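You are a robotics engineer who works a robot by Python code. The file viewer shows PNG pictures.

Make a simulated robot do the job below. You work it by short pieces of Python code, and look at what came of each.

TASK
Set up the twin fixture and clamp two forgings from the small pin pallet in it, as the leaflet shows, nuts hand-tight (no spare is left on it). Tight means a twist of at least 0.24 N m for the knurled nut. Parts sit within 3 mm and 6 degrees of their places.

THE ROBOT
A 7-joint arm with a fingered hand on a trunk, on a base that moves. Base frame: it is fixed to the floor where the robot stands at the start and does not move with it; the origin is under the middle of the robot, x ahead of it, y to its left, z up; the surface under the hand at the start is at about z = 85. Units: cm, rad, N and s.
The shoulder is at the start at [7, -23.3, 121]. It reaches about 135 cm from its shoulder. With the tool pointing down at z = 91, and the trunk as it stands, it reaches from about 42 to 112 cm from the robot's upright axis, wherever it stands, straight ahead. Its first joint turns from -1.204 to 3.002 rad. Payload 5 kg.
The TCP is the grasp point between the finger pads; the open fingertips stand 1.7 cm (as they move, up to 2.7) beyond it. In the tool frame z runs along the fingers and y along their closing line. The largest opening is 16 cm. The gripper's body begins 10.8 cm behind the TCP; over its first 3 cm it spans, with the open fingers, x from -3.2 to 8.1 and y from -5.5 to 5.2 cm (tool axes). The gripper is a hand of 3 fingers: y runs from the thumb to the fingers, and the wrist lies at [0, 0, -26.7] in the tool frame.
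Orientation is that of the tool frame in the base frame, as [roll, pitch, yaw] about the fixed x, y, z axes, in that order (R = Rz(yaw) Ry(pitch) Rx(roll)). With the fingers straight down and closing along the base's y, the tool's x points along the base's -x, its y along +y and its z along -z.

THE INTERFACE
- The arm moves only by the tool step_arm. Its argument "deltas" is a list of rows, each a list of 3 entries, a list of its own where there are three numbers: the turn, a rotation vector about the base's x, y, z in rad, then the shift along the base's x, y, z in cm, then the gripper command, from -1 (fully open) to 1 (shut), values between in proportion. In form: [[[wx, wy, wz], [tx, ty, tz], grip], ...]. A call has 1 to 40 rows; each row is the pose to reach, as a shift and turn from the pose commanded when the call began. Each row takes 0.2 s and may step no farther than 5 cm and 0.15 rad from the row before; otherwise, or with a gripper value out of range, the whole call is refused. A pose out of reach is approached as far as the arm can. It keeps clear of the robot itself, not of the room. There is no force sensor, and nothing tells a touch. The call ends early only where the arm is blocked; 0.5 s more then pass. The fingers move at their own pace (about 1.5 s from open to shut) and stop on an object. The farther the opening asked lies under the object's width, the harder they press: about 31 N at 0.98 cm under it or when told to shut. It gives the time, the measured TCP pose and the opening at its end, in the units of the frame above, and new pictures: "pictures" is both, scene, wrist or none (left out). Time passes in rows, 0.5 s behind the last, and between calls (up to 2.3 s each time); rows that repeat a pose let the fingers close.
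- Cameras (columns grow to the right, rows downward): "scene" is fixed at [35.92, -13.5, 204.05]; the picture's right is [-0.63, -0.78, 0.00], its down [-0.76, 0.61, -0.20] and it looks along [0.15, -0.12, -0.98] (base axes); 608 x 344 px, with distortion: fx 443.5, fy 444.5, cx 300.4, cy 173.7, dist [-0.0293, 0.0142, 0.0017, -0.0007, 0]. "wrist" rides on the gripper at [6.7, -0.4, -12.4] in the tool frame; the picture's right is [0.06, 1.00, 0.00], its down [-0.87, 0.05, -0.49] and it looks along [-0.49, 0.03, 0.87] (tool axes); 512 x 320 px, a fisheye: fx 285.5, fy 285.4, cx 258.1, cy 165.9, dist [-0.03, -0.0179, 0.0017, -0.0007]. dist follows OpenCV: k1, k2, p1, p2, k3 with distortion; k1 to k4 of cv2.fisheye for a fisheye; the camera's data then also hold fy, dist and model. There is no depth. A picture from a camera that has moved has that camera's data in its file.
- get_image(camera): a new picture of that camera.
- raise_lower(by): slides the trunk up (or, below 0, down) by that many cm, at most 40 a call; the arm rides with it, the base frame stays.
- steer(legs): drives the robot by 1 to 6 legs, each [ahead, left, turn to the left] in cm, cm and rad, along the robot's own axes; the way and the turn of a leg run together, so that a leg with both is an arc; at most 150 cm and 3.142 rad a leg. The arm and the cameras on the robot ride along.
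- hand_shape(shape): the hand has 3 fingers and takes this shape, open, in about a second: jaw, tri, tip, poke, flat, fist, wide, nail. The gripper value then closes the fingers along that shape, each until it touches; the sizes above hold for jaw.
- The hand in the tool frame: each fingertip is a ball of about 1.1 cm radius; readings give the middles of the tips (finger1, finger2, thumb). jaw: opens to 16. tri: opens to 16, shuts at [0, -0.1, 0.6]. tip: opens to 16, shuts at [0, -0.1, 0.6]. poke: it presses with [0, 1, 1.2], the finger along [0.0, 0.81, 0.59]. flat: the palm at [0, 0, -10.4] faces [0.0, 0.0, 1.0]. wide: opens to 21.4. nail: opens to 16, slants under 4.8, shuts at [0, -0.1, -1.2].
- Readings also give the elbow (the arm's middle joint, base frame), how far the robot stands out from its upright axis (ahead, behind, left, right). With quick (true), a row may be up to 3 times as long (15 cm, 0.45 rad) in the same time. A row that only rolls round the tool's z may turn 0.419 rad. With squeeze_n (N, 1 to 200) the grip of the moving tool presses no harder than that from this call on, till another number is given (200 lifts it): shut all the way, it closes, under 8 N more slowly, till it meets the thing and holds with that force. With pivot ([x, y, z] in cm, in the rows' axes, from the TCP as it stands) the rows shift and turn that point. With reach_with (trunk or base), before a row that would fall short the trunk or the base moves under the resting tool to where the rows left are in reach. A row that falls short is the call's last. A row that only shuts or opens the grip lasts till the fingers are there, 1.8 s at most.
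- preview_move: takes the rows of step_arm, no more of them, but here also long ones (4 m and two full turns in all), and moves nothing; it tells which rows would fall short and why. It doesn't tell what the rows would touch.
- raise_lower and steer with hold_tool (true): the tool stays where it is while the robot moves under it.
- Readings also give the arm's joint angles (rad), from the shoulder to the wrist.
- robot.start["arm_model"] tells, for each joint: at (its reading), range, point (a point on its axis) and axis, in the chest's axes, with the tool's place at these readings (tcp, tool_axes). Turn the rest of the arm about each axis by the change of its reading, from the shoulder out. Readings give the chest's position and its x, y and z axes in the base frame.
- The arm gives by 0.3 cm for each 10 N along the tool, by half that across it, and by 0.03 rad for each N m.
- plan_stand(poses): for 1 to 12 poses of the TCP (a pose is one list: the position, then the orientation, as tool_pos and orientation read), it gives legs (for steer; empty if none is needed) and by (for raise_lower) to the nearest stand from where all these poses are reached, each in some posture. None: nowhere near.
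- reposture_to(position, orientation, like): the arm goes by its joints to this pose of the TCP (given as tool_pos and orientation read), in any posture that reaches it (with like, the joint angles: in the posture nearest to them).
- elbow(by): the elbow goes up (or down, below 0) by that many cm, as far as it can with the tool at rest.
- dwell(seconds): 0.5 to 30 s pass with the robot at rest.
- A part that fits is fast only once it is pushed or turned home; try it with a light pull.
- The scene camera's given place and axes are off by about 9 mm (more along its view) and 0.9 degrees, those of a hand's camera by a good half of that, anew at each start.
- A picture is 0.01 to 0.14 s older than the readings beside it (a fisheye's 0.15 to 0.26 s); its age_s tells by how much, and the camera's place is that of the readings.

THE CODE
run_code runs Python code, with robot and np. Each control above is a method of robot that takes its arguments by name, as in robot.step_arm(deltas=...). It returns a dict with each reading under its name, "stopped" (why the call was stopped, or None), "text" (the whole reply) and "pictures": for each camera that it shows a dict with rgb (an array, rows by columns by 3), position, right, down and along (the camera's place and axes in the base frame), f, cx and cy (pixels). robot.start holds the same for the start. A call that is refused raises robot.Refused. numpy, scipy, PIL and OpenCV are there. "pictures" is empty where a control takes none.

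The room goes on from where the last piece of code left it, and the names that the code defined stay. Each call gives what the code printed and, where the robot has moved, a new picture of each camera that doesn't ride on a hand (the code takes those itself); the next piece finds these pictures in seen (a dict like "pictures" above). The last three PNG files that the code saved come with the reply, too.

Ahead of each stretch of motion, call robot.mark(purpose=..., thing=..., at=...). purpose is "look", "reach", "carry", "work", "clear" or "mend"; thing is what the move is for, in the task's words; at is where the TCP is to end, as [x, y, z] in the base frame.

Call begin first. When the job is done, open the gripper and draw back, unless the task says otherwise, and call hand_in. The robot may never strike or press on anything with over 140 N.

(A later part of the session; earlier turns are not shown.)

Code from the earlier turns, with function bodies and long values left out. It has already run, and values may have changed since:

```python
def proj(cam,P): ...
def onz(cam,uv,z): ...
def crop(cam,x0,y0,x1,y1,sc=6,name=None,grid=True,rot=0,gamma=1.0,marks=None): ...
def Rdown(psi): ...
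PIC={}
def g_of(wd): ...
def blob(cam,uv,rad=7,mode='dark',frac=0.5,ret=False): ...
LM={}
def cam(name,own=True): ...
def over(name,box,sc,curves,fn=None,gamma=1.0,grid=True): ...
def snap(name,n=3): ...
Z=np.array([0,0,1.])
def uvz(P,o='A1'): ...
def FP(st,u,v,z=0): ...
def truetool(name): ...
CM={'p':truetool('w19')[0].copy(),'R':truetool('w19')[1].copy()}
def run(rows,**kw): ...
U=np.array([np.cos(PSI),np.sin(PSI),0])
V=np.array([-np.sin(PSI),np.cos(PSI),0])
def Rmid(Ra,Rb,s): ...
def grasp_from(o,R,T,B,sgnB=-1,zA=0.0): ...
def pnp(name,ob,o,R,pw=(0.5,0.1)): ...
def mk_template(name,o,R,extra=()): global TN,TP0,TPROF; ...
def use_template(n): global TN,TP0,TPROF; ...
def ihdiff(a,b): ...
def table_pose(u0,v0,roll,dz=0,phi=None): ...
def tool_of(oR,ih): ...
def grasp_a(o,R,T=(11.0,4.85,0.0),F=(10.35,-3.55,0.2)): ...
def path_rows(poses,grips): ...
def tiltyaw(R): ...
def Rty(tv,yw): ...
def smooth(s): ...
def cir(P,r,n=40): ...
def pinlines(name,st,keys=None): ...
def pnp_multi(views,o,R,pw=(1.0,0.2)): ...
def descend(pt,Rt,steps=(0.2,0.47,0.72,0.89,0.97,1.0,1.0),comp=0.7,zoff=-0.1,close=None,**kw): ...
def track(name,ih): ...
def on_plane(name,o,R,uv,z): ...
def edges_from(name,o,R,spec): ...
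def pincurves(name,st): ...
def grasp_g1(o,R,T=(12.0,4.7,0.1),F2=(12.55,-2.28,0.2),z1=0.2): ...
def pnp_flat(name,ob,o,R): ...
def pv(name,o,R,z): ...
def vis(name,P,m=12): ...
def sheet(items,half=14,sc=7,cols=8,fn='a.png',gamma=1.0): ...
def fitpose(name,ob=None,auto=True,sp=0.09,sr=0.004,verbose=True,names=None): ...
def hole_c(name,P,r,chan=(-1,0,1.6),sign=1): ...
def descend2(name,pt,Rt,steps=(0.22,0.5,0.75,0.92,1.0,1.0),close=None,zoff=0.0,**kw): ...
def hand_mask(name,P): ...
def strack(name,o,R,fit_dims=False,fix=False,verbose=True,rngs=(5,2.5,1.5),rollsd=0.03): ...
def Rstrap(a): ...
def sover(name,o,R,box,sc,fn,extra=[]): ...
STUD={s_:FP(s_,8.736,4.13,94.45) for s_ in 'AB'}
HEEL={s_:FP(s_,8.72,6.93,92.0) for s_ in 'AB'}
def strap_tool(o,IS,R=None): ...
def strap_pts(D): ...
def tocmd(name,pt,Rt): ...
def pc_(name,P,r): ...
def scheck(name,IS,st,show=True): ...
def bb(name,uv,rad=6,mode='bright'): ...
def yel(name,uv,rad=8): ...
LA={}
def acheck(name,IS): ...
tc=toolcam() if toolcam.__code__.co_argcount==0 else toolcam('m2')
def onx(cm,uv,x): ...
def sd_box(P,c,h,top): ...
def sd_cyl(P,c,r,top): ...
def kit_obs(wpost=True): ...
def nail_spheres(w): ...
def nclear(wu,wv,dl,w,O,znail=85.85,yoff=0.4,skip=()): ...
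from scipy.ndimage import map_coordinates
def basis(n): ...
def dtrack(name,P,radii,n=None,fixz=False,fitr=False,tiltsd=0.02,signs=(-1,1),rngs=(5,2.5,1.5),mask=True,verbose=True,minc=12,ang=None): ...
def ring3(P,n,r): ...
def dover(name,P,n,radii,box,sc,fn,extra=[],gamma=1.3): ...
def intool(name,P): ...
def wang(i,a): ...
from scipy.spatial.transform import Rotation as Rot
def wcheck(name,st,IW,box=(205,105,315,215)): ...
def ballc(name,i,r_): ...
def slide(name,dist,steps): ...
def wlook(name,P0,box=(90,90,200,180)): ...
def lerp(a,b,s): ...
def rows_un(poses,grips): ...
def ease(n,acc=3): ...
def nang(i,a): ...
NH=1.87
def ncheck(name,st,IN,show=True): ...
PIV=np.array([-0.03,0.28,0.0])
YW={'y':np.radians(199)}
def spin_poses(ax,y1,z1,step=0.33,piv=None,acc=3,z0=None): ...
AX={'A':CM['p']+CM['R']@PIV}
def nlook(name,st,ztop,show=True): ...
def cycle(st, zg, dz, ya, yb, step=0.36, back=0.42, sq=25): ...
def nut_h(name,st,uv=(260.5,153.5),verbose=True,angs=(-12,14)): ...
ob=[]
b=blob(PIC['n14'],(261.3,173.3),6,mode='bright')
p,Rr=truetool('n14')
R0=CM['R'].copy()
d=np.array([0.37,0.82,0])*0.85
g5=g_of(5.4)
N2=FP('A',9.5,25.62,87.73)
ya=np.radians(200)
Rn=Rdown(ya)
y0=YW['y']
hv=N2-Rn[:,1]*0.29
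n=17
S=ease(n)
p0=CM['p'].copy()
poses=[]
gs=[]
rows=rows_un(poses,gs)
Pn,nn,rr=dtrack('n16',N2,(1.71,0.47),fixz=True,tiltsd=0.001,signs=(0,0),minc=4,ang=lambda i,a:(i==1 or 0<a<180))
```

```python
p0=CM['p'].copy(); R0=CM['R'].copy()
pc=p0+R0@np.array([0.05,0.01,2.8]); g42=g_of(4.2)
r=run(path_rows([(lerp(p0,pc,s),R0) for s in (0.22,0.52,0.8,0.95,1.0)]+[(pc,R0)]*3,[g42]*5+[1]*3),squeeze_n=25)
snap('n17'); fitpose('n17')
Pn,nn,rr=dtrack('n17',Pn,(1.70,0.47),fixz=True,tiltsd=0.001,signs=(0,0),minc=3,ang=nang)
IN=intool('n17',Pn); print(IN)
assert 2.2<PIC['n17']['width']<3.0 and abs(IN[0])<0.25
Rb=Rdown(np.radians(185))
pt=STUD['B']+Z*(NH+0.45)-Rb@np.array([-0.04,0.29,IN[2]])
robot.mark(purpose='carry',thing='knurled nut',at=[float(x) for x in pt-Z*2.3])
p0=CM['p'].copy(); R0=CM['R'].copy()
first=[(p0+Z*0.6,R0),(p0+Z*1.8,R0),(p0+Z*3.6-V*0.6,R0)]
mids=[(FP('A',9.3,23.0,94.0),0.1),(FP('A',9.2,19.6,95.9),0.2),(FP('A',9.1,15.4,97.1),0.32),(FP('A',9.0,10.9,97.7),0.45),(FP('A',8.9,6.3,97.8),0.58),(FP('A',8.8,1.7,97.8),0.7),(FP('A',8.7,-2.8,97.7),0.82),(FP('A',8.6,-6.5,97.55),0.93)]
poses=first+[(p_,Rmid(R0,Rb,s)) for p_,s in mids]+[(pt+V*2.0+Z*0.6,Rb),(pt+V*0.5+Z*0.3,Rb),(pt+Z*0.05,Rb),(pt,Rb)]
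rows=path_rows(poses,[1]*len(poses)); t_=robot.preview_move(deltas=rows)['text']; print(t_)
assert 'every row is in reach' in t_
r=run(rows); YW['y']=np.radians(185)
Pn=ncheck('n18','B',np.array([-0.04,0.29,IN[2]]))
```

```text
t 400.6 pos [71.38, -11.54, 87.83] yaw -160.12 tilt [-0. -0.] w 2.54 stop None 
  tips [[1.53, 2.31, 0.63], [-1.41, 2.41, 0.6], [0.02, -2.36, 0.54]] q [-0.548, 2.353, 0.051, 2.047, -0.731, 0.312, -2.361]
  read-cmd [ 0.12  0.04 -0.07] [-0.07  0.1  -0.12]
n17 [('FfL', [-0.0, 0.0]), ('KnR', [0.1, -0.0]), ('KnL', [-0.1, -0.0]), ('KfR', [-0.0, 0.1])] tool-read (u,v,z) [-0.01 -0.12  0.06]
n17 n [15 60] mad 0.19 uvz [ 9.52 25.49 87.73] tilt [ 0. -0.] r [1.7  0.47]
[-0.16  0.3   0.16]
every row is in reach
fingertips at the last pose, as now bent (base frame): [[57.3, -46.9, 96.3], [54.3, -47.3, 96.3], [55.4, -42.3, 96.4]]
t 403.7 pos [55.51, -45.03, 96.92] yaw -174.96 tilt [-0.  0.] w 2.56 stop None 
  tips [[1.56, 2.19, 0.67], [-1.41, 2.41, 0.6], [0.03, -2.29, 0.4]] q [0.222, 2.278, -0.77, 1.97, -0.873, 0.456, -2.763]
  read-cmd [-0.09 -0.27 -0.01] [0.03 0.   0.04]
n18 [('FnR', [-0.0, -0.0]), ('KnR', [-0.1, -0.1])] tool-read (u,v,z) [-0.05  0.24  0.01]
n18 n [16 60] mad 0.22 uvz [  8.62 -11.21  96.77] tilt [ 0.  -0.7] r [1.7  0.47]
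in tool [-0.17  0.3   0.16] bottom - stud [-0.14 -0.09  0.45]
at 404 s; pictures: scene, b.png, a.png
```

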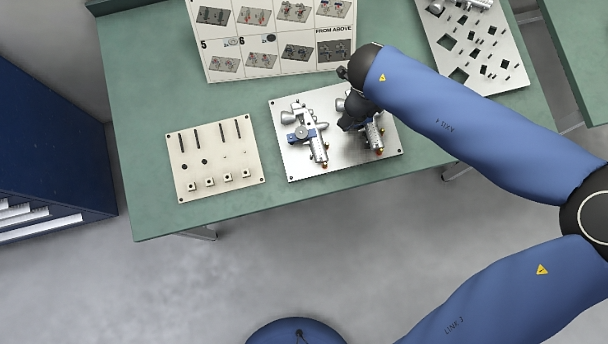

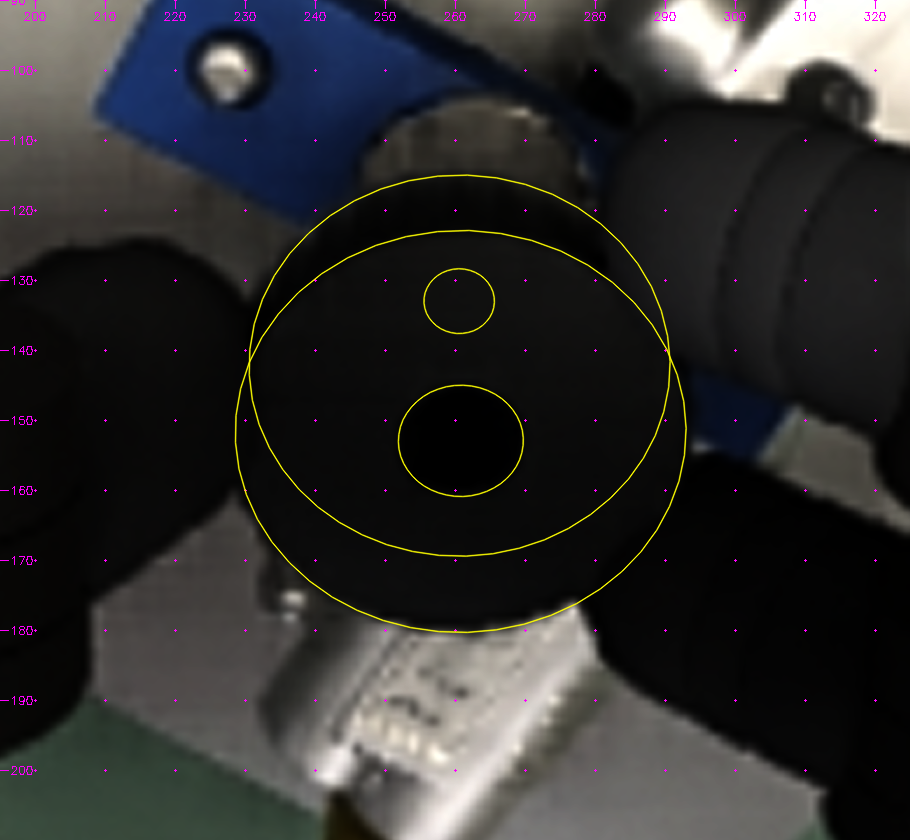

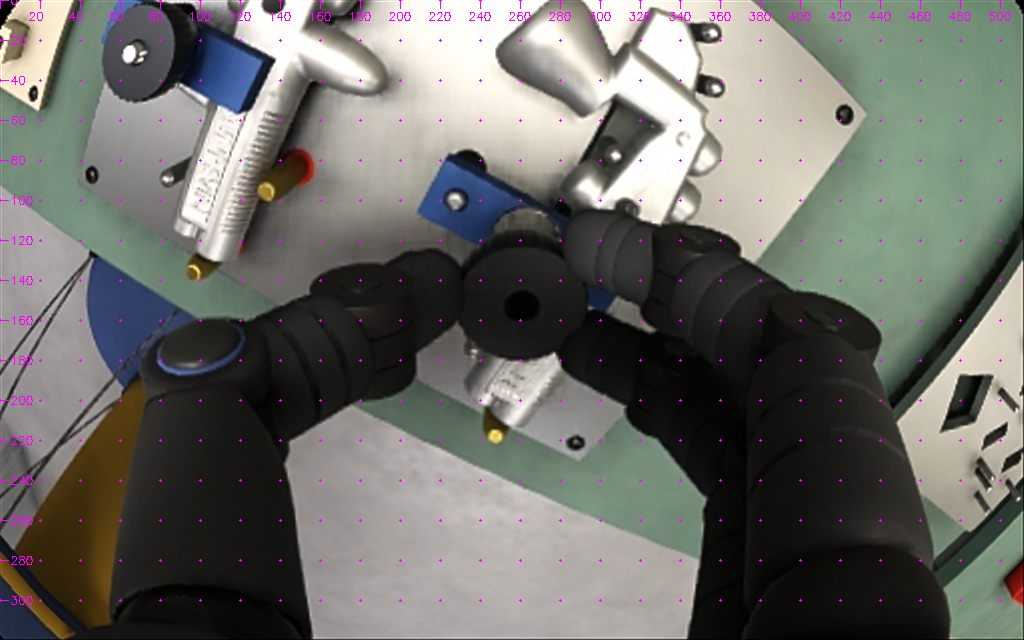

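```python
def fitall(name,names=('FnL','FnR','FfL','FfR','KnR','KfR'),maxd=7,extra=[],sp=0.2,sr=0.01):
    c=cam(name); ob=list(extra); im=PIC[name]['rgb'].astype(float).mean(2)
    for k in names:
        P=np.array(LM[k]); uv=proj(c,np.array([P]))[0]
        if not(9<uv[0]<502 and 9<uv[1]<310) or (P-np.array(c['position']))@np.array(c['along'])<0: continue
        rp=np.linalg.norm(proj(c,cir(P,0.45))-uv,axis=1).max()
        try:
            b=blob(PIC[name],uv,int(rp+4)); b=blob(PIC[name],b,int(rp+3))
        except Exception: continue
        th=np.linspace(0,2*np.pi,24,endpoint=False); rg=map_coordinates(im,[b[1]+(rp+2.5)*np.sin(th),b[0]+(rp+2.5)*np.cos(th)],order=1)
        inner=map_coordinates(im,[b[1]+rp*0.5*np.sin(th),b[0]+rp*0.5*np.cos(th)],order=1)
        if np.linalg.norm(b-uv)<maxd and rg.min()>np.median(inner)+18: ob.append((k,P,b,0.4))
    fitpose(name,ob=ob,auto=False,sp=sp,sr=sr)
fitall('n18')
print(intool('n18',STUD['B']))
for n in ('n5','n6','n7'): fitall(n); print(intool(n,STUD['A']))
```

```text
n18 [('FnL', [-0.1, -0.1]), ('FnR', [-0.1, 0.2]), ('FfR', [0.0, -0.2]), ('KnR', [0.2, 0.0])] tool-read (u,v,z) [0.04 0.43 0.12]
[-0.17  0.4   2.59]
n5 [('FnL', [-0.1, 0.0]), ('FnR', [0.0, -0.1]), ('FfR', [0.1, 0.0]), ('KnR', [0.0, 0.0])] tool-read (u,v,z) [-0.01  0.15  0.04]
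[-0.06  0.4   2.4 ]
n6 [('FnL', [-0.1, 0.1]), ('FnR', [0.0, -0.3]), ('FfR', [0.1, 0.2]), ('KnR', [-0.0, -0.0])] tool-read (u,v,z) [-0.08 -0.02  0.15]
[0.05 0.23 1.51]
n7 [('FnL', [0.0, 0.2]), ('FnR', [-0.3, -0.2]), ('FfR', [0.3, 0.1]), ('KnR', [-0.0, -0.0])] tool-read (u,v,z) [-0.14 -0.06  0.13]
[0.   0.24 0.87]
at 404 s; pictures: none, as the robot has not moved
```

```python
P=PIC['n18']
ex=[('studA',STUD['A'],blob(P,(65,27.5),7,mode='bright'),0.7),('heelB',HEEL['B'],blob(P,(227.5,100),5,mode='bright'),0.7),
    ('p1',LA['p1'],yel('n18',(97,136)),0.5),('p2',LA['p2'],yel('n18',(133,95)),0.5)]
print([np.round(e[2],1) for e in ex])
fitall('n18',extra=ex)
print(intool('n18',STUD['B']),uvz(STUD['B'])-uvz(truetool('n18')[0]+truetool('n18')[1]@np.array([-0.04,0.29,1.8])))
over('n18',np.array([20,0,320,240]),4,[pc_('n18',STUD['A'],0.3),pc_('n18',HEEL['B'],0.3),pc_('n18',LA['p1'],0.35),pc_('n18',LA['p2'],0.35),pc_('n18',np.r_[STUD['B'][:2],92.0],1.18)],'a.png',gamma=1.3)
crop(P,40,0,140,70,10,'b.png',gamma=1.8)
```

```text
[array([64.4, 26.8]), array([227.3,  99.9]), array([ 97.5, 135.2]), array([133.2,  95.3])]
n18 [('studA', [0.2, -0.8]), ('heelB', [0.1, -0.0]), ('p1', [-0.8, 0.9]), ('p2', [-0.4, 0.4]), ('FnL', [0.2, -0.2]), ('FnR', [0.2, -0.2]), ('FfR', [-0.1, -0.1]), ('KnR', [0.3, -0.1])] tool-read (u,v,z) [0.02 0.49 0.18]
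[-0.18  0.46  2.65] [-0.04 -0.22 -0.85]
at 404 s; pictures: a.png, b.png
```

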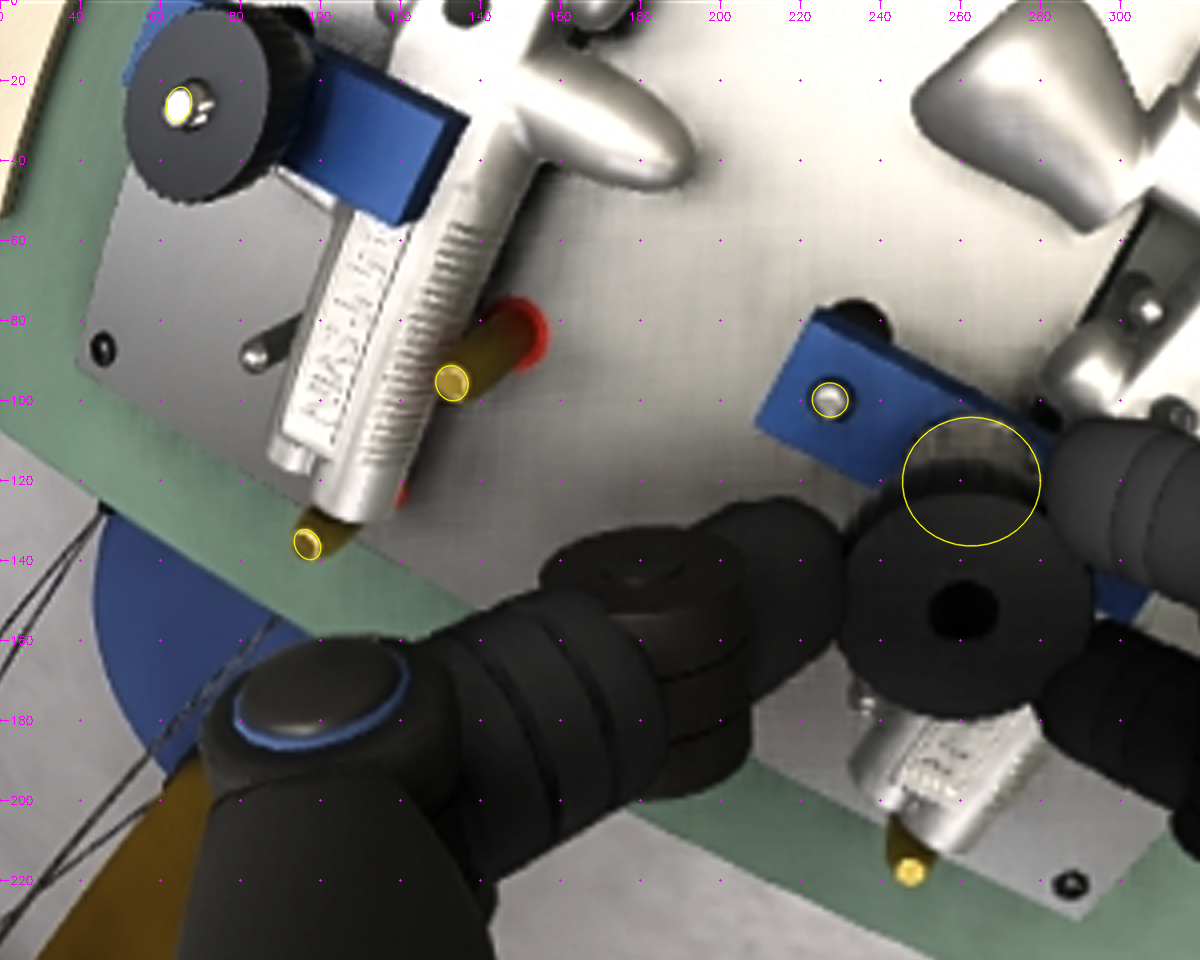

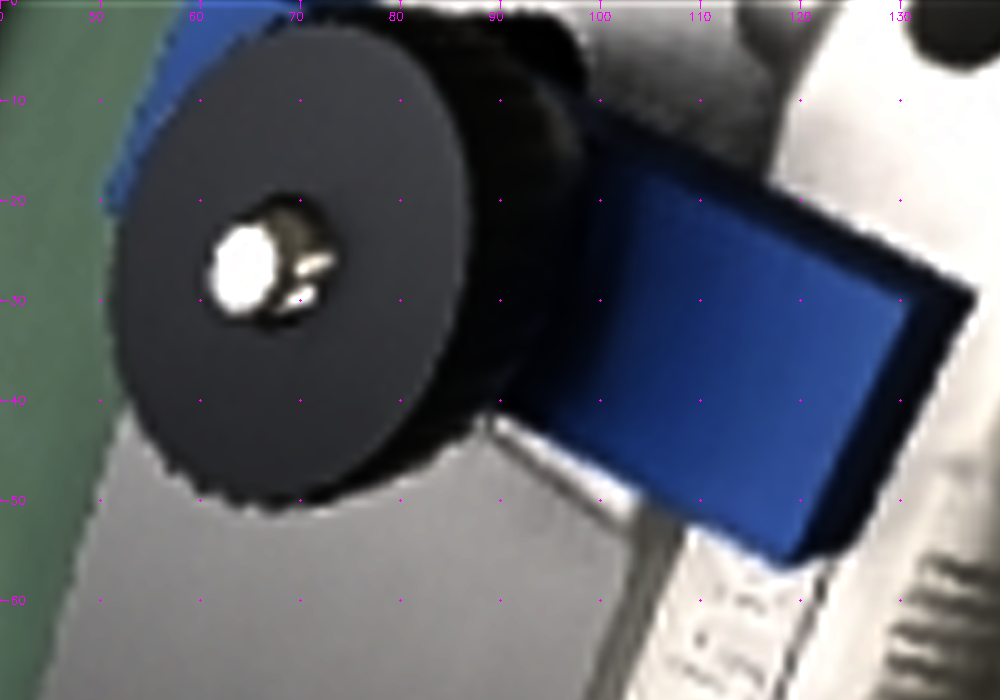

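```python
def ncheck2(name,st,show=True):
    snap(name); c=cam(name); ex=[]
    if st=='B':
        uv=proj(c,np.array([HEEL['B']]))[0]; b=blob(PIC[name],uv,7,mode='bright'); ex.append(('heelB',HEEL['B'],blob(PIC[name],b,5,mode='bright'),0.8))
    fitall(name,extra=ex)
    p,Rr=truetool(name); off=uvz(p+Rr@np.array([-0.04,0.29,NH-0.08]))-uvz(STUD[st])
    print('bottom-stud',np.round(off,2),'true z',round(p[2],2))
    if show: over(name,np.array([195,85,325,210]),7,[pc_(name,STUD[st],0.3),pc_(name,HEEL[st],0.3),pc_(name,p+Rr@np.array([-0.04,0.29,-0.08]),0.47)],'b.png',gamma=1.8)
    return off
p0=CM['p'].copy(); R0=CM['R'].copy()
r=run(path_rows([(p0-Z*0.2,R0),(p0-Z*0.35,R0)],[1]*2))
off=ncheck2('n19','B')
```

```text
t 404.4 pos [55.48, -44.9, 96.55] yaw -174.90 tilt [-0. -0.] w 2.56 stop None 
  tips [[1.56, 2.19, 0.67], [-1.41, 2.41, 0.6], [0.03, -2.29, 0.4]] q [0.218, 2.272, -0.77, 1.972, -0.871, 0.449, -2.759]
  read-cmd [-0.12 -0.14 -0.03] [-0.04  0.11  0.1 ]
n19 [('heelB', [0.0, 0.0]), ('FnL', [-0.1, -0.0]), ('FnR', [0.1, 0.1]), ('FfR', [-0.1, -0.0]), ('KnR', [0.0, -0.0])] tool-read (u,v,z) [ 0.12 -0.01  0.06]
bottom-stud [ 0.06 -0.19  0.37] true z 96.61
at 404 s; pictures: scene, b.png
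```

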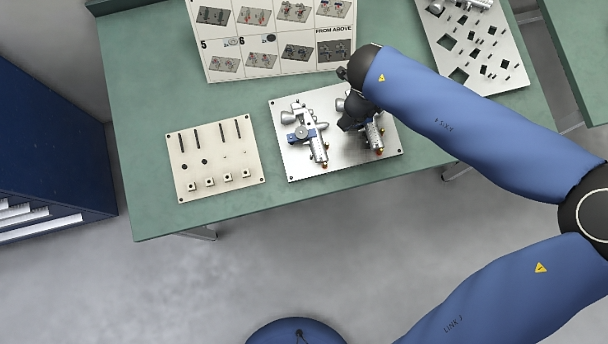

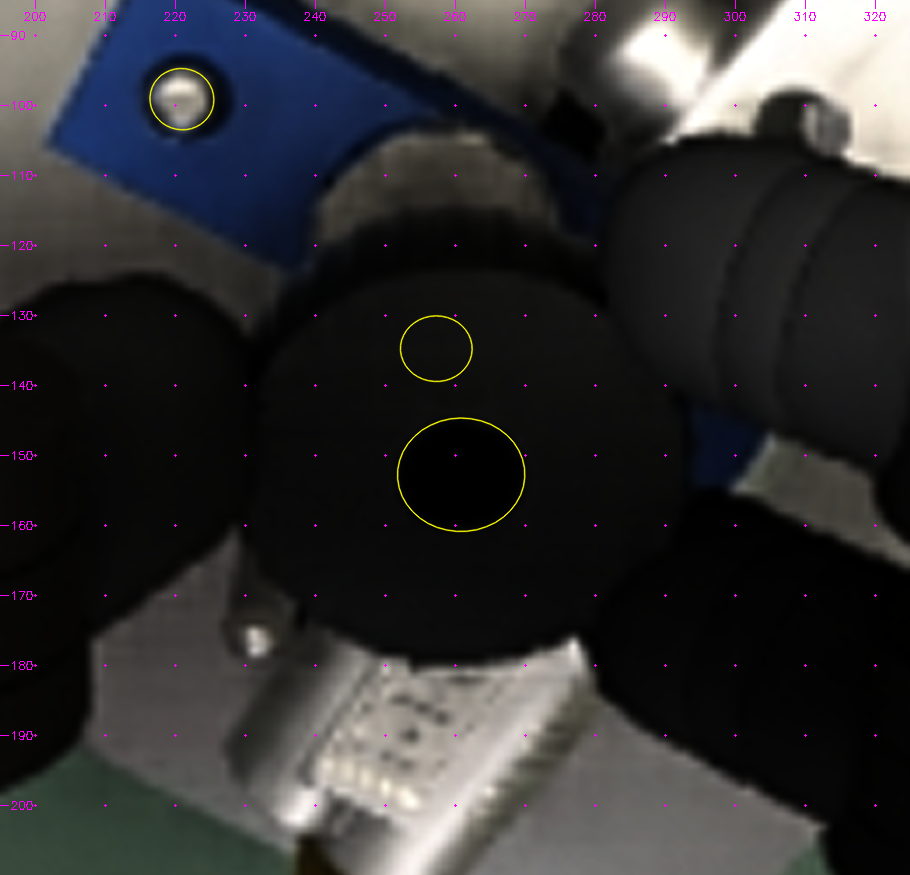

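```python
p0=CM['p'].copy(); R0=CM['R'].copy(); d=-U*0.07+V*0.13
r=run(path_rows([(p0+d*1.3-Z*0.05,R0),(p0+d*1.1-Z*0.2,R0),(p0+d-Z*0.4,R0),(p0+d-Z*0.6,R0),(p0+d-Z*0.8,R0)],[1]*5))
off=ncheck2('n20','B')
```

```text
t 405.9 pos [55.69, -44.71, 95.95] yaw -174.96 tilt [-0.   -0.01] w 2.58 stop None 
  tips [[1.56, 2.19, 0.67], [-1.41, 2.41, 0.6], [0.03, -2.29, 0.4]] q [0.215, 2.265, -0.77, 1.977, -0.867, 0.435, -2.752]
  read-cmd [ 0.1  -0.09  0.17] [-0.29  0.26  0.04]
n20 [('heelB', [-0.3, 0.4]), ('FnL', [-0.1, -0.1]), ('FnR', [0.1, -0.1]), ('FfR', [0.1, 0.0])] tool-read (u,v,z) [-0.08 -0.03  0.2 ]
bottom-stud [-0.02  0.04 -0.09] true z 96.15
at 406 s; pictures: scene, b.png
```

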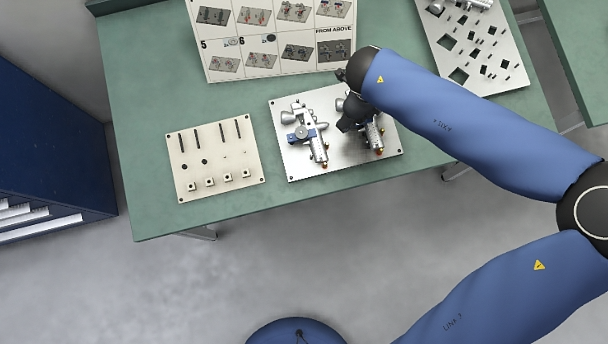

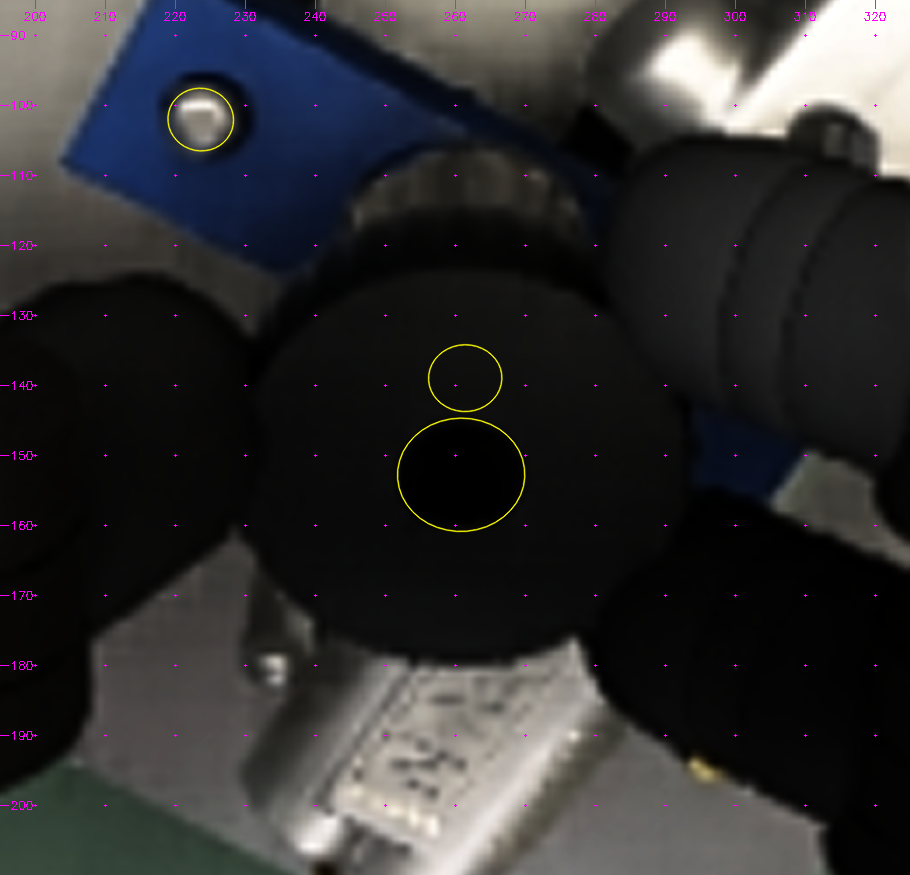

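```python
p0=CM['p'].copy(); R0=CM['R'].copy(); d=-V*0.04
r=run(path_rows([(p0+d-Z*0.1,R0),(p0+d-Z*0.25,R0)],[1]*2))
off=ncheck2('n21','B')
```

```text
t 406.6 pos [55.63, -44.73, 95.56] yaw -174.96 tilt [-0. -0.] w 2.58 stop None 
  tips [[1.56, 2.19, 0.67], [-1.41, 2.41, 0.6], [0.03, -2.29, 0.4]] q [0.215, 2.262, -0.773, 1.977, -0.864, 0.431, -2.752]
  read-cmd [ 0.05 -0.08  0.03] [-0.16  0.16  0.04]
n21 [('heelB', [-0.2, 0.1]), ('FnL', [-0.1, -0.0]), ('FnR', [0.1, -0.1]), ('FfR', [0.0, 0.1])] tool-read (u,v,z) [-0.03 -0.01  0.14]
bottom-stud [-0.02  0.02 -0.54] true z 95.7
at 407 s; pictures: scene, b.png
```

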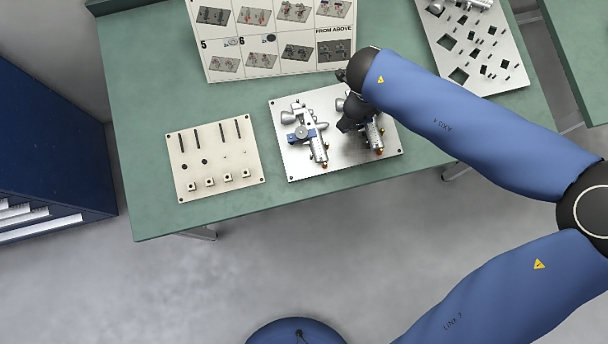

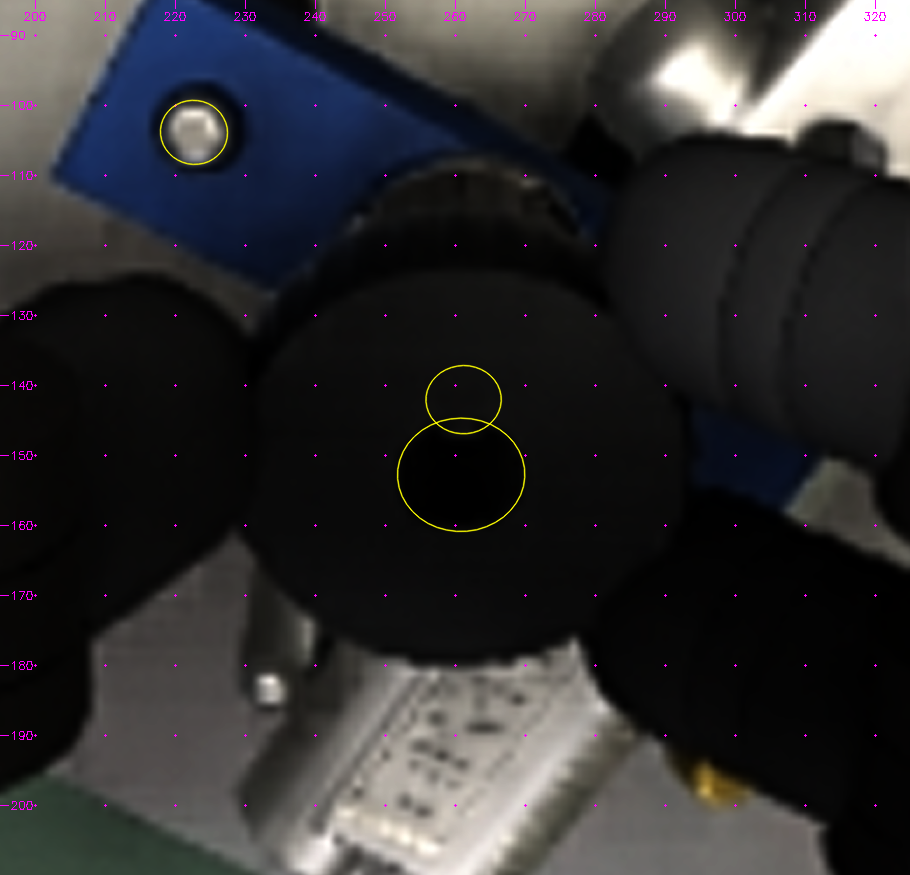

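```python
p0=CM['p'].copy(); R0=CM['R'].copy(); print(p0)
dz=p0[2]-94.15
r=run(path_rows([(p0-Z*dz*s,R0) for s in (0.25,0.55,0.8,0.93,1.0)],[1]*5))
off=ncheck2('n22','B')
nut_h('n22','B',angs=(-20,10))
print(intool('n22',STUD['B']), uvz(CM['p']+CM['R']@PIV), uvz(STUD['B']))
```

```text
[ 55.58 -44.65  95.53]
t 407.8 pos [55.71, -44.75, 94.46] yaw -174.96 tilt [-0.   -0.01] w 2.59 stop None 
  tips [[1.56, 2.19, 0.67], [-1.41, 2.41, 0.6], [0.03, -2.29, 0.4]] q [0.208, 2.248, -0.777, 1.976, -0.859, 0.414, -2.751]
  read-cmd [ 0.13 -0.1   0.31] [-0.33  0.14  0.04]
n22 [('heelB', [-0.1, 1.6]), ('FnL', [-0.1, -0.3]), ('FnR', [0.2, -0.0]), ('FfR', [-0.1, -0.1])] tool-read (u,v,z) [-0.09 -0.06  0.14]
bottom-stud [ 0.   -0.01 -1.64] true z 94.6
n22 stud px [260.64 152.15] nut top 94.53 [94.52 94.57 94.54 94.53 94.51 94.56 94.51 94.51 94.53 94.55 94.57]
[-0.04  0.29  0.15] [  8.69 -11.    94.15] [  8.76 -11.1   94.45]
at 408 s; pictures: scene, b.png
```

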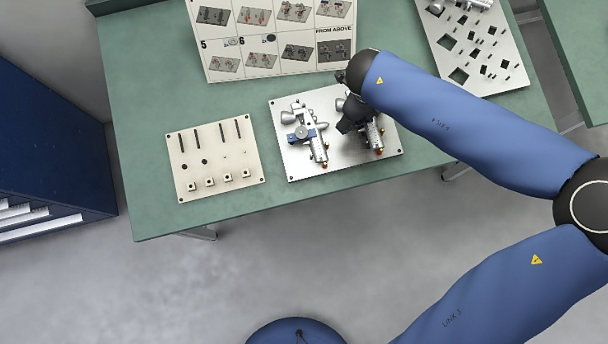

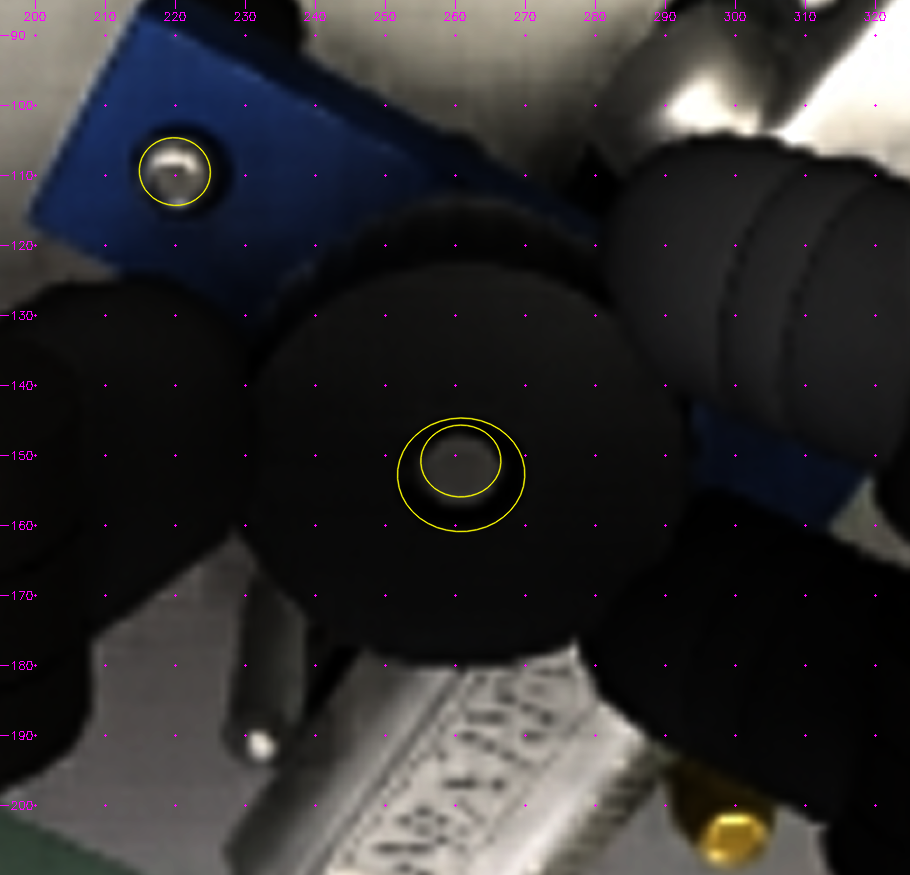

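```python
AX['B']=FP('A',8.73,-11.06,94.45); PIV=np.array([-0.04,0.29,0])
YA,YB=np.radians(187),np.radians(-138)
poses=spin_poses(AX['B'],YB,CM['p'][2]-0.12,step=0.36,z0=CM['p'][2])
rows=rows_un(poses,[1]*len(poses)); t_=robot.preview_move(deltas=rows)['text']; assert 'every row is in reach' in t_,t_
robot.mark(purpose='work',thing='knurled nut',at=[float(x) for x in poses[-1][0]])
r=run(rows,quick=True); YW['y']=YB
def nstate(name,st,show=False):
    snap(name); fitall(name,sr=0.015,maxd=10,sp=0.25)
    p,Rr=truetool(name); lag=np.degrees(Rot.from_matrix(Rr@CM['R'].T).as_rotvec())[2]
    side=np.linalg.norm((np.array(PIC[name]['tool_pos'])-CM['p'])[:2]); f1=PIC[name]['tips'][0][1]
    uv=proj(cam(name),np.array([STUD[st]]))[0]
    h=nut_h(name,st,uv=uv,verbose=False,angs=(-10,14))
    print(name,'lag %.2f side %.2f f1 %.2f nut top %.2f'%(lag,side,f1,h))
    if show:
        over(name,np.array([195,85,325,210]),7,[pc_(name,STUD[st],0.3),pc_(name,HEEL[st],0.3),pc_(name,np.r_[STUD[st][:2],h],1.7)],'b.png',gamma=1.8)
        crop(PIC[name],0,0,512,320,2,'a.png',gamma=1.3)
    return lag,side,f1,h
s=nstate('n23','B')
zt=94.42
for nm in ('n24','n25'):
    if s[0]>1.0 or s[1]>0.45 or s[2]<1.7: break
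    r=cycle('B',zt+0.08,0.22,YA,YB,step=0.38)
    s=nstate(nm,'B',True); zt-=0.113
```

```text
t 411.8 pos [55.59, -44.74, 94.39] yaw -138.12 tilt [-0. -0.] w 2.69 stop None 
  tips [[1.54, 2.15, 0.47], [-1.51, 2.28, 0.53], [0.0, -2.36, 0.45]] q [0.543, 2.058, -0.798, 1.95, -1.234, 0.302, 2.791]
  read-cmd [0.18 0.02 0.36] [-0.14  0.02 -0.12]
n23 [('FnR', [0.0, 0.0])] tool-read (u,v,z) [ 0.17 -0.27  0.1 ]
n23 lag 0.39 side 0.18 f1 2.15 nut top 94.46
t 421.1 pos [55.44, -44.75, 94.26] yaw -138.63 tilt [-0. -0.] w 2.59 stop None 
  tips [[1.54, 2.25, 0.6], [-1.5, 2.4, 0.61], [0.06, -2.27, 0.45]] q [0.578, 2.04, -0.806, 1.951, -1.265, 0.288, 2.798]
  read-cmd [ 0.03  0.01 -0.02] [-0.09  0.15 -0.63]
n24 [] tool-read (u,v,z) [-0.  0. -0.]
n24 lag -0.63 side 0.03 f1 2.25 nut top 94.30
t 430.3 pos [55.48, -44.77, 94.33] yaw -138.40 tilt [-0. -0.] w 2.43 stop None 
  tips [[1.49, 2.27, 0.63], [-1.5, 2.4, 0.61], [0.0, -2.32, 0.5]] q [0.588, 2.033, -0.812, 1.946, -1.276, 0.283, 2.789]
  read-cmd [ 0.07 -0.01  0.16] [-0.17  0.24 -0.4 ]
n25 [('FnR', [0.0, 0.0])] tool-read (u,v,z) [ 0.35 -0.28  0.05]
n25 lag 0.36 side 0.07 f1 2.27 nut top 94.31
at 430 s; pictures: scene, b.png, a.png
```

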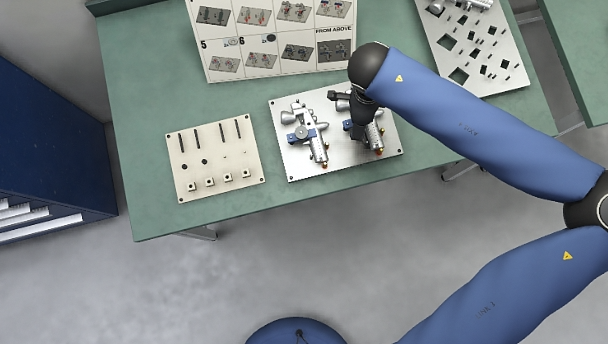

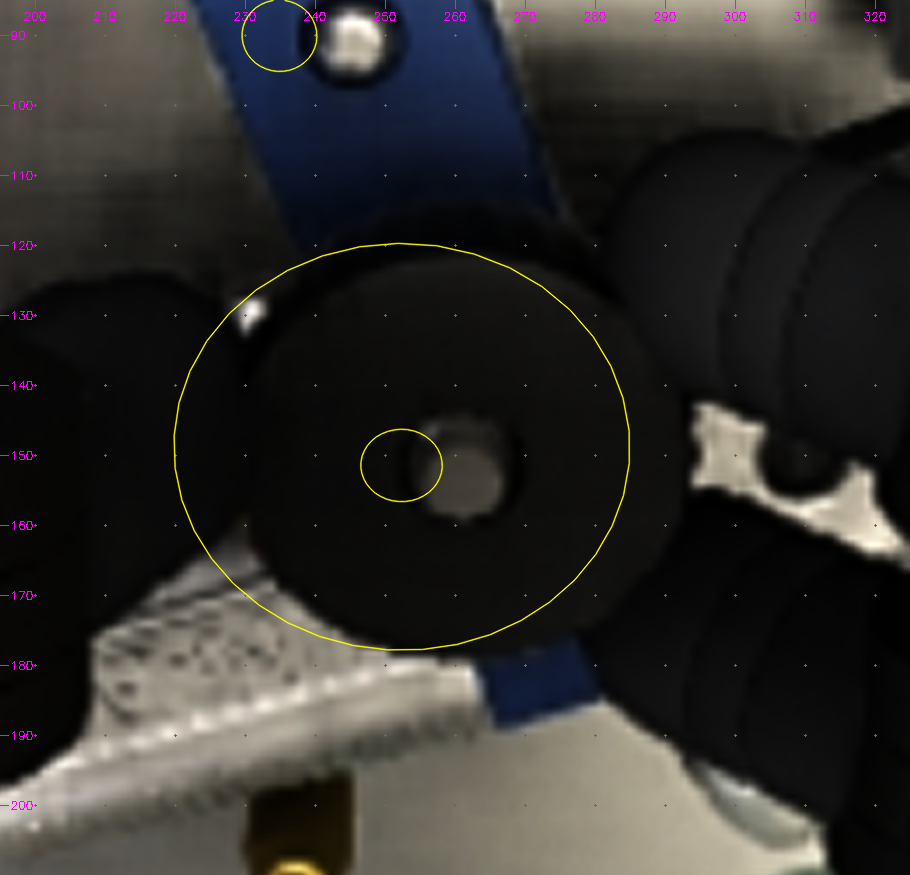

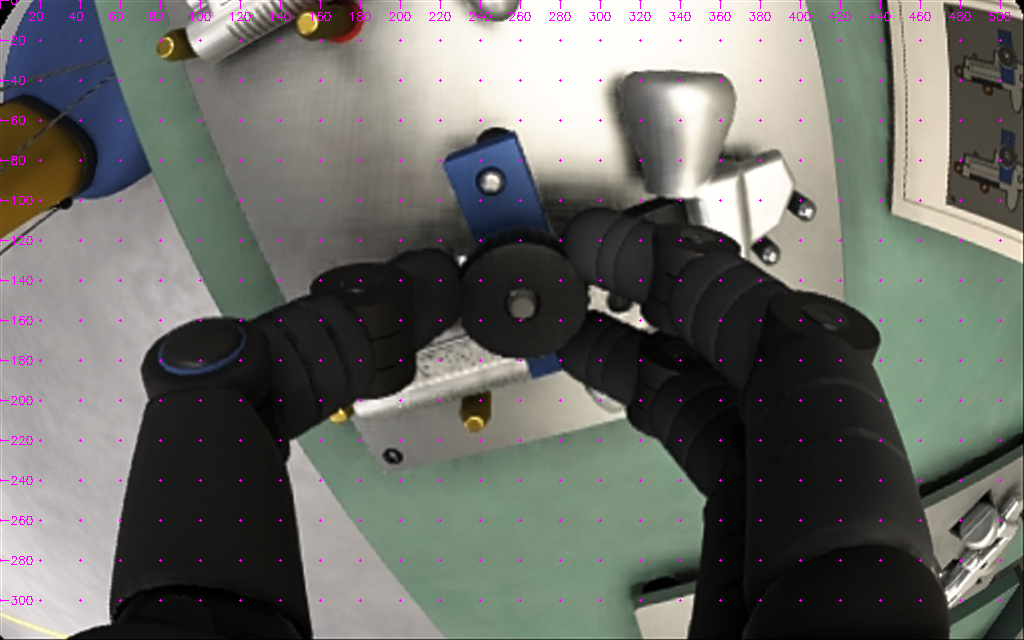

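```python
def nut_h2(name,uv,verbose=True):
    im=PIC[name]['rgb'].astype(float); g=im.mean(2)
    b=blob(PIC[name],uv,7,mode='bright')
    ys=np.arange(b[1],b[1]+10,0.1); e=[]
    for dx in (-1,0,1):
        v=map_coordinates(g,[ys,np.full_like(ys,b[0]+dx)],order=3,prefilter=False); d=v[:-15]-v[15:]; e.append(ys[d.argmax()]+0.75)
    ye=np.mean(e)
    p,Rr=truetool(name); zt=(Rr.T@(np.r_[p[:2],94.45]-p))[2]
    E=onz(tc,np.array([b[0],ye]),zt).ravel(); S=E+np.array([0.30,0,0])
    m=im.max(2); zs=[]
    for a in np.radians(np.arange(-20,13,2.)):
        dirv=np.array([-np.cos(a),np.sin(a),0]); zz=np.arange(93.5,94.9,0.01)
        q=proj(tc,np.array([S+dirv*1.70+[0,0,94.45-z] for z in zz]))
        v=map_coordinates(m,[q[:,1],q[:,0]],order=3,prefilter=False); d=v[20:]-v[:-20]; zs.append(zz[d.argmax()+10])
    h=float(np.median(zs))
    if verbose: print(name,np.round(b,1),round(ye,2),'S',np.round(S,2),'top',round(h,3),'sd',round(float(np.std(zs)),2))
    return h,S
for n in ('n9','n10','n11','n12','n13'): nut_h2(n,(260.5,155))
nut_h2('n14',(261,173))
for n in ('n22','n23','n24','n25'): nut_h2(n,(260.5,154))
```

```text
n9 [260.3 152.7] 157.62 S [-0.05  0.28 -0.01] top 94.56 sd 0.02
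n10 [259.8 154. ] 159.12 S [-0.06  0.26 -0.18] top 94.43 sd 0.02
n11 [261.3 153.2] 158.39 S [ 0.01  0.33 -0.22] top 94.33 sd 0.02
n12 [260.  156.1] 161.18 S [-0.11  0.27 -0.31] top 94.21 sd 0.01
n13 [260.2 155.8] 161.19 S [-0.07  0.28 -0.37] top 94.1 sd 0.02
n14 [261.3 173.6] 178.59 S [-0.97  0.39 -0.6 ] top 94.0 sd 0.02
n22 [260.7 152.1] 157.28 S [-0.12  0.31  0.15] top 94.53 sd 0.02
n23 [260.2 154. ] 158.77 S [-0.15  0.29  0.04] top 94.46 sd 0.02
n24 [261.7 154.3] 159.54 S [-0.07  0.36 -0.19] top 94.3 sd 0.05
n25 [261.2 153.8] 158.88 S [-0.1   0.33 -0.07] top 94.25 sd 0.05
at 430 s; pictures: none, as the robot has not moved
```

```python
def nstate(name,st,show=True):
    snap(name); P=PIC[name]
    d=np.array(P['tool_pos'])-CM['p']; lagr=np.degrees(Rot.from_matrix(P['tool_R']@CM['R'].T).as_rotvec())[2]
    p=np.array(P['tool_pos']); uv=proj(cam(name),np.array([STUD[st]]))[0]
    uv=blob(P,uv,9,mode='bright')
    h,S=nut_h2(name,uv)
    print(name,'read lag %.2f side %.2f'%(lagr,np.linalg.norm(d[:2])),'tips',np.round(P['tips'],2).tolist())
    if show: crop(P,0,0,512,320,2,'a.png',gamma=1.3)
    return lagr,np.linalg.norm(d[:2]),P['tips'][0][1],h
r=cycle('B',94.30,0.2,YA,YB,step=0.38)
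s=nstate('n26','B')
```

```text
t 439.6 pos [55.48, -44.78, 94.04] yaw -138.12 tilt [-0.01 -0.  ] w 2.71 stop None 
  tips [[1.44, 2.34, 0.62], [-1.5, 2.4, 0.61], [0.0, -2.33, 0.4]] q [0.585, 2.032, -0.812, 1.944, -1.278, 0.286, 2.784]
  read-cmd [ 0.07 -0.02 -0.06] [-0.15  0.56 -0.12]
n26 [261.7 155. ] 159.89 S [ 0.03  0.35 -0.41] top 94.11 sd 0.06
n26 read lag -0.12 side 0.07 tips [[1.44, 2.34, 0.62], [-1.5, 2.4, 0.61], [0.0, -2.33, 0.4]]
at 440 s; pictures: scene, a.png
```

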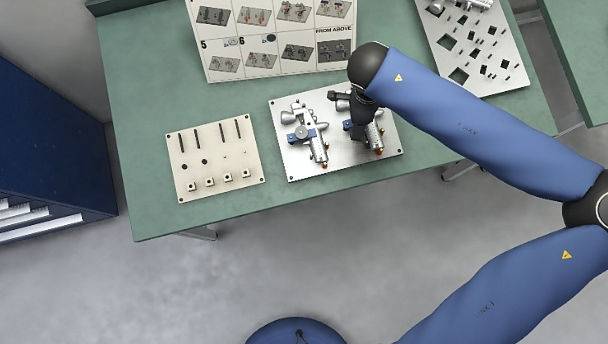

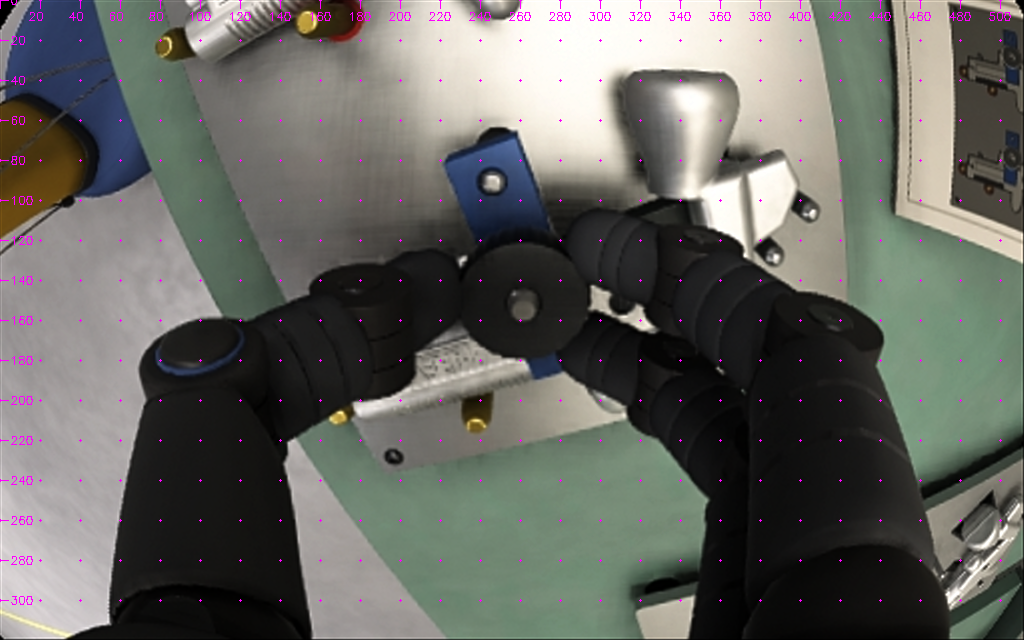

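```python
r=cycle('B',94.22,0.05,YA,YA-np.radians(100),step=0.38)
s=nstate('n27','B',False); k=28
while not(s[1]>0.3 or s[2]<1.85 or s[0]>0.5) and YW['y']>YB+0.05:
    y1=max(YB,YW['y']-np.radians(38))
    poses=spin_poses(AX['B'],y1,CM['p'][2]-0.013,step=0.34,acc=2)
    r=run(rows_un(poses,[1]*len(poses)),quick=True); YW['y']=y1
    s=nstate('n%d'%k,'B',False); k+=1
last='n%d'%(k-1); print(last,np.degrees(YW['y']))
crop(PIC[last],0,0,512,320,2,'a.png',gamma=1.3)
```

```text
t 446.6 pos [55.81, -45.23, 94.18] yaw 87.07 tilt [-0.    0.01] w 2.72 stop None 
  tips [[1.44, 2.34, 0.62], [-1.5, 2.4, 0.61], [0.0, -2.33, 0.4]] q [0.18, 2.262, -0.791, 1.965, -0.81, 0.435, -1.037]
  read-cmd [-0.06 -0.17  0.01] [0.46 0.01 0.07]
n27 [261.1 155.3] 160.86 S [-0.11  0.33 -0.27] top 94.01 sd 0.21
n27 read lag 0.07 side 0.18 tips [[1.44, 2.34, 0.62], [-1.5, 2.4, 0.61], [0.0, -2.33, 0.4]]
t 447.5 pos [55.73, -45.38, 94.17] yaw 48.85 tilt [-0.  0.] w 2.72 stop None 
  tips [[1.44, 2.34, 0.62], [-1.5, 2.4, 0.61], [0.0, -2.33, 0.4]] q [0.26, 2.211, -0.784, 1.958, -0.918, 0.405, -0.405]
  read-cmd [-0.04 -0.15  0.01] [ 0.26  0.12 -0.15]
n28 [260.8 155.8] 161.28 S [-0.13  0.31 -0.28] top 94.01 sd 0.03
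n28 read lag -0.15 side 0.16 tips [[1.44, 2.34, 0.62], [-1.5, 2.4, 0.61], [0.0, -2.33, 0.4]]
t 448.5 pos [55.49, -45.28, 94.08] yaw 10.69 tilt [0.01 0.  ] w 2.71 stop None 
  tips [[1.44, 2.34, 0.62], [-1.5, 2.4, 0.61], [0.0, -2.33, 0.4]] q [0.347, 2.168, -0.791, 1.96, -1.007, 0.372, 0.236]
  read-cmd [-0.1   0.02 -0.06] [ 0.21 -0.31 -0.31]
n29 [260.9 155.7] 161.1 S [-0.07  0.31 -0.37] top 94.04 sd 0.08
n29 read lag -0.31 side 0.11 tips [[1.44, 2.34, 0.62], [-1.5, 2.4, 0.61], [0.0, -2.33, 0.4]]
t 449.4 pos [55.37, -45.15, 94.1] yaw -26.96 tilt [0.01 0.  ] w 2.67 stop None 
  tips [[1.47, 2.15, 0.67], [-1.5, 2.4, 0.61], [0.0, -2.33, 0.4]] q [0.414, 2.133, -0.798, 1.958, -1.08, 0.351, 0.878]
  read-cmd [-0.04  0.1  -0.03] [ 0.26 -0.32  0.04]
n30 [260.6 156.7] 161.83 S [-0.12  0.3  -0.35] top 94.8 sd 0.14
n30 read lag 0.04 side 0.11 tips [[1.47, 2.15, 0.67], [-1.5, 2.4, 0.61], [0.0, -2.33, 0.4]]
t 450.4 pos [55.2, -44.9, 94.07] yaw -64.49 tilt [0. 0.] w 2.66 stop None 
  tips [[1.56, 2.16, 0.49], [-1.5, 2.46, 0.6], [0.0, -2.33, 0.4]] q [0.482, 2.096, -0.805, 1.957, -1.154, 0.326, 1.518]
  read-cmd [-0.1   0.19 -0.05] [ 0.04 -0.21  0.51]
n31 [261.1 158. ] 162.94 S [-0.17  0.33 -0.38] top 94.03 sd 0.13
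n31 read lag 0.51 side 0.22 tips [[1.56, 2.16, 0.49], [-1.5, 2.46, 0.6], [0.0, -2.33, 0.4]]
n31 -65.00000000000001
at 450 s; pictures: scene, a.png
```

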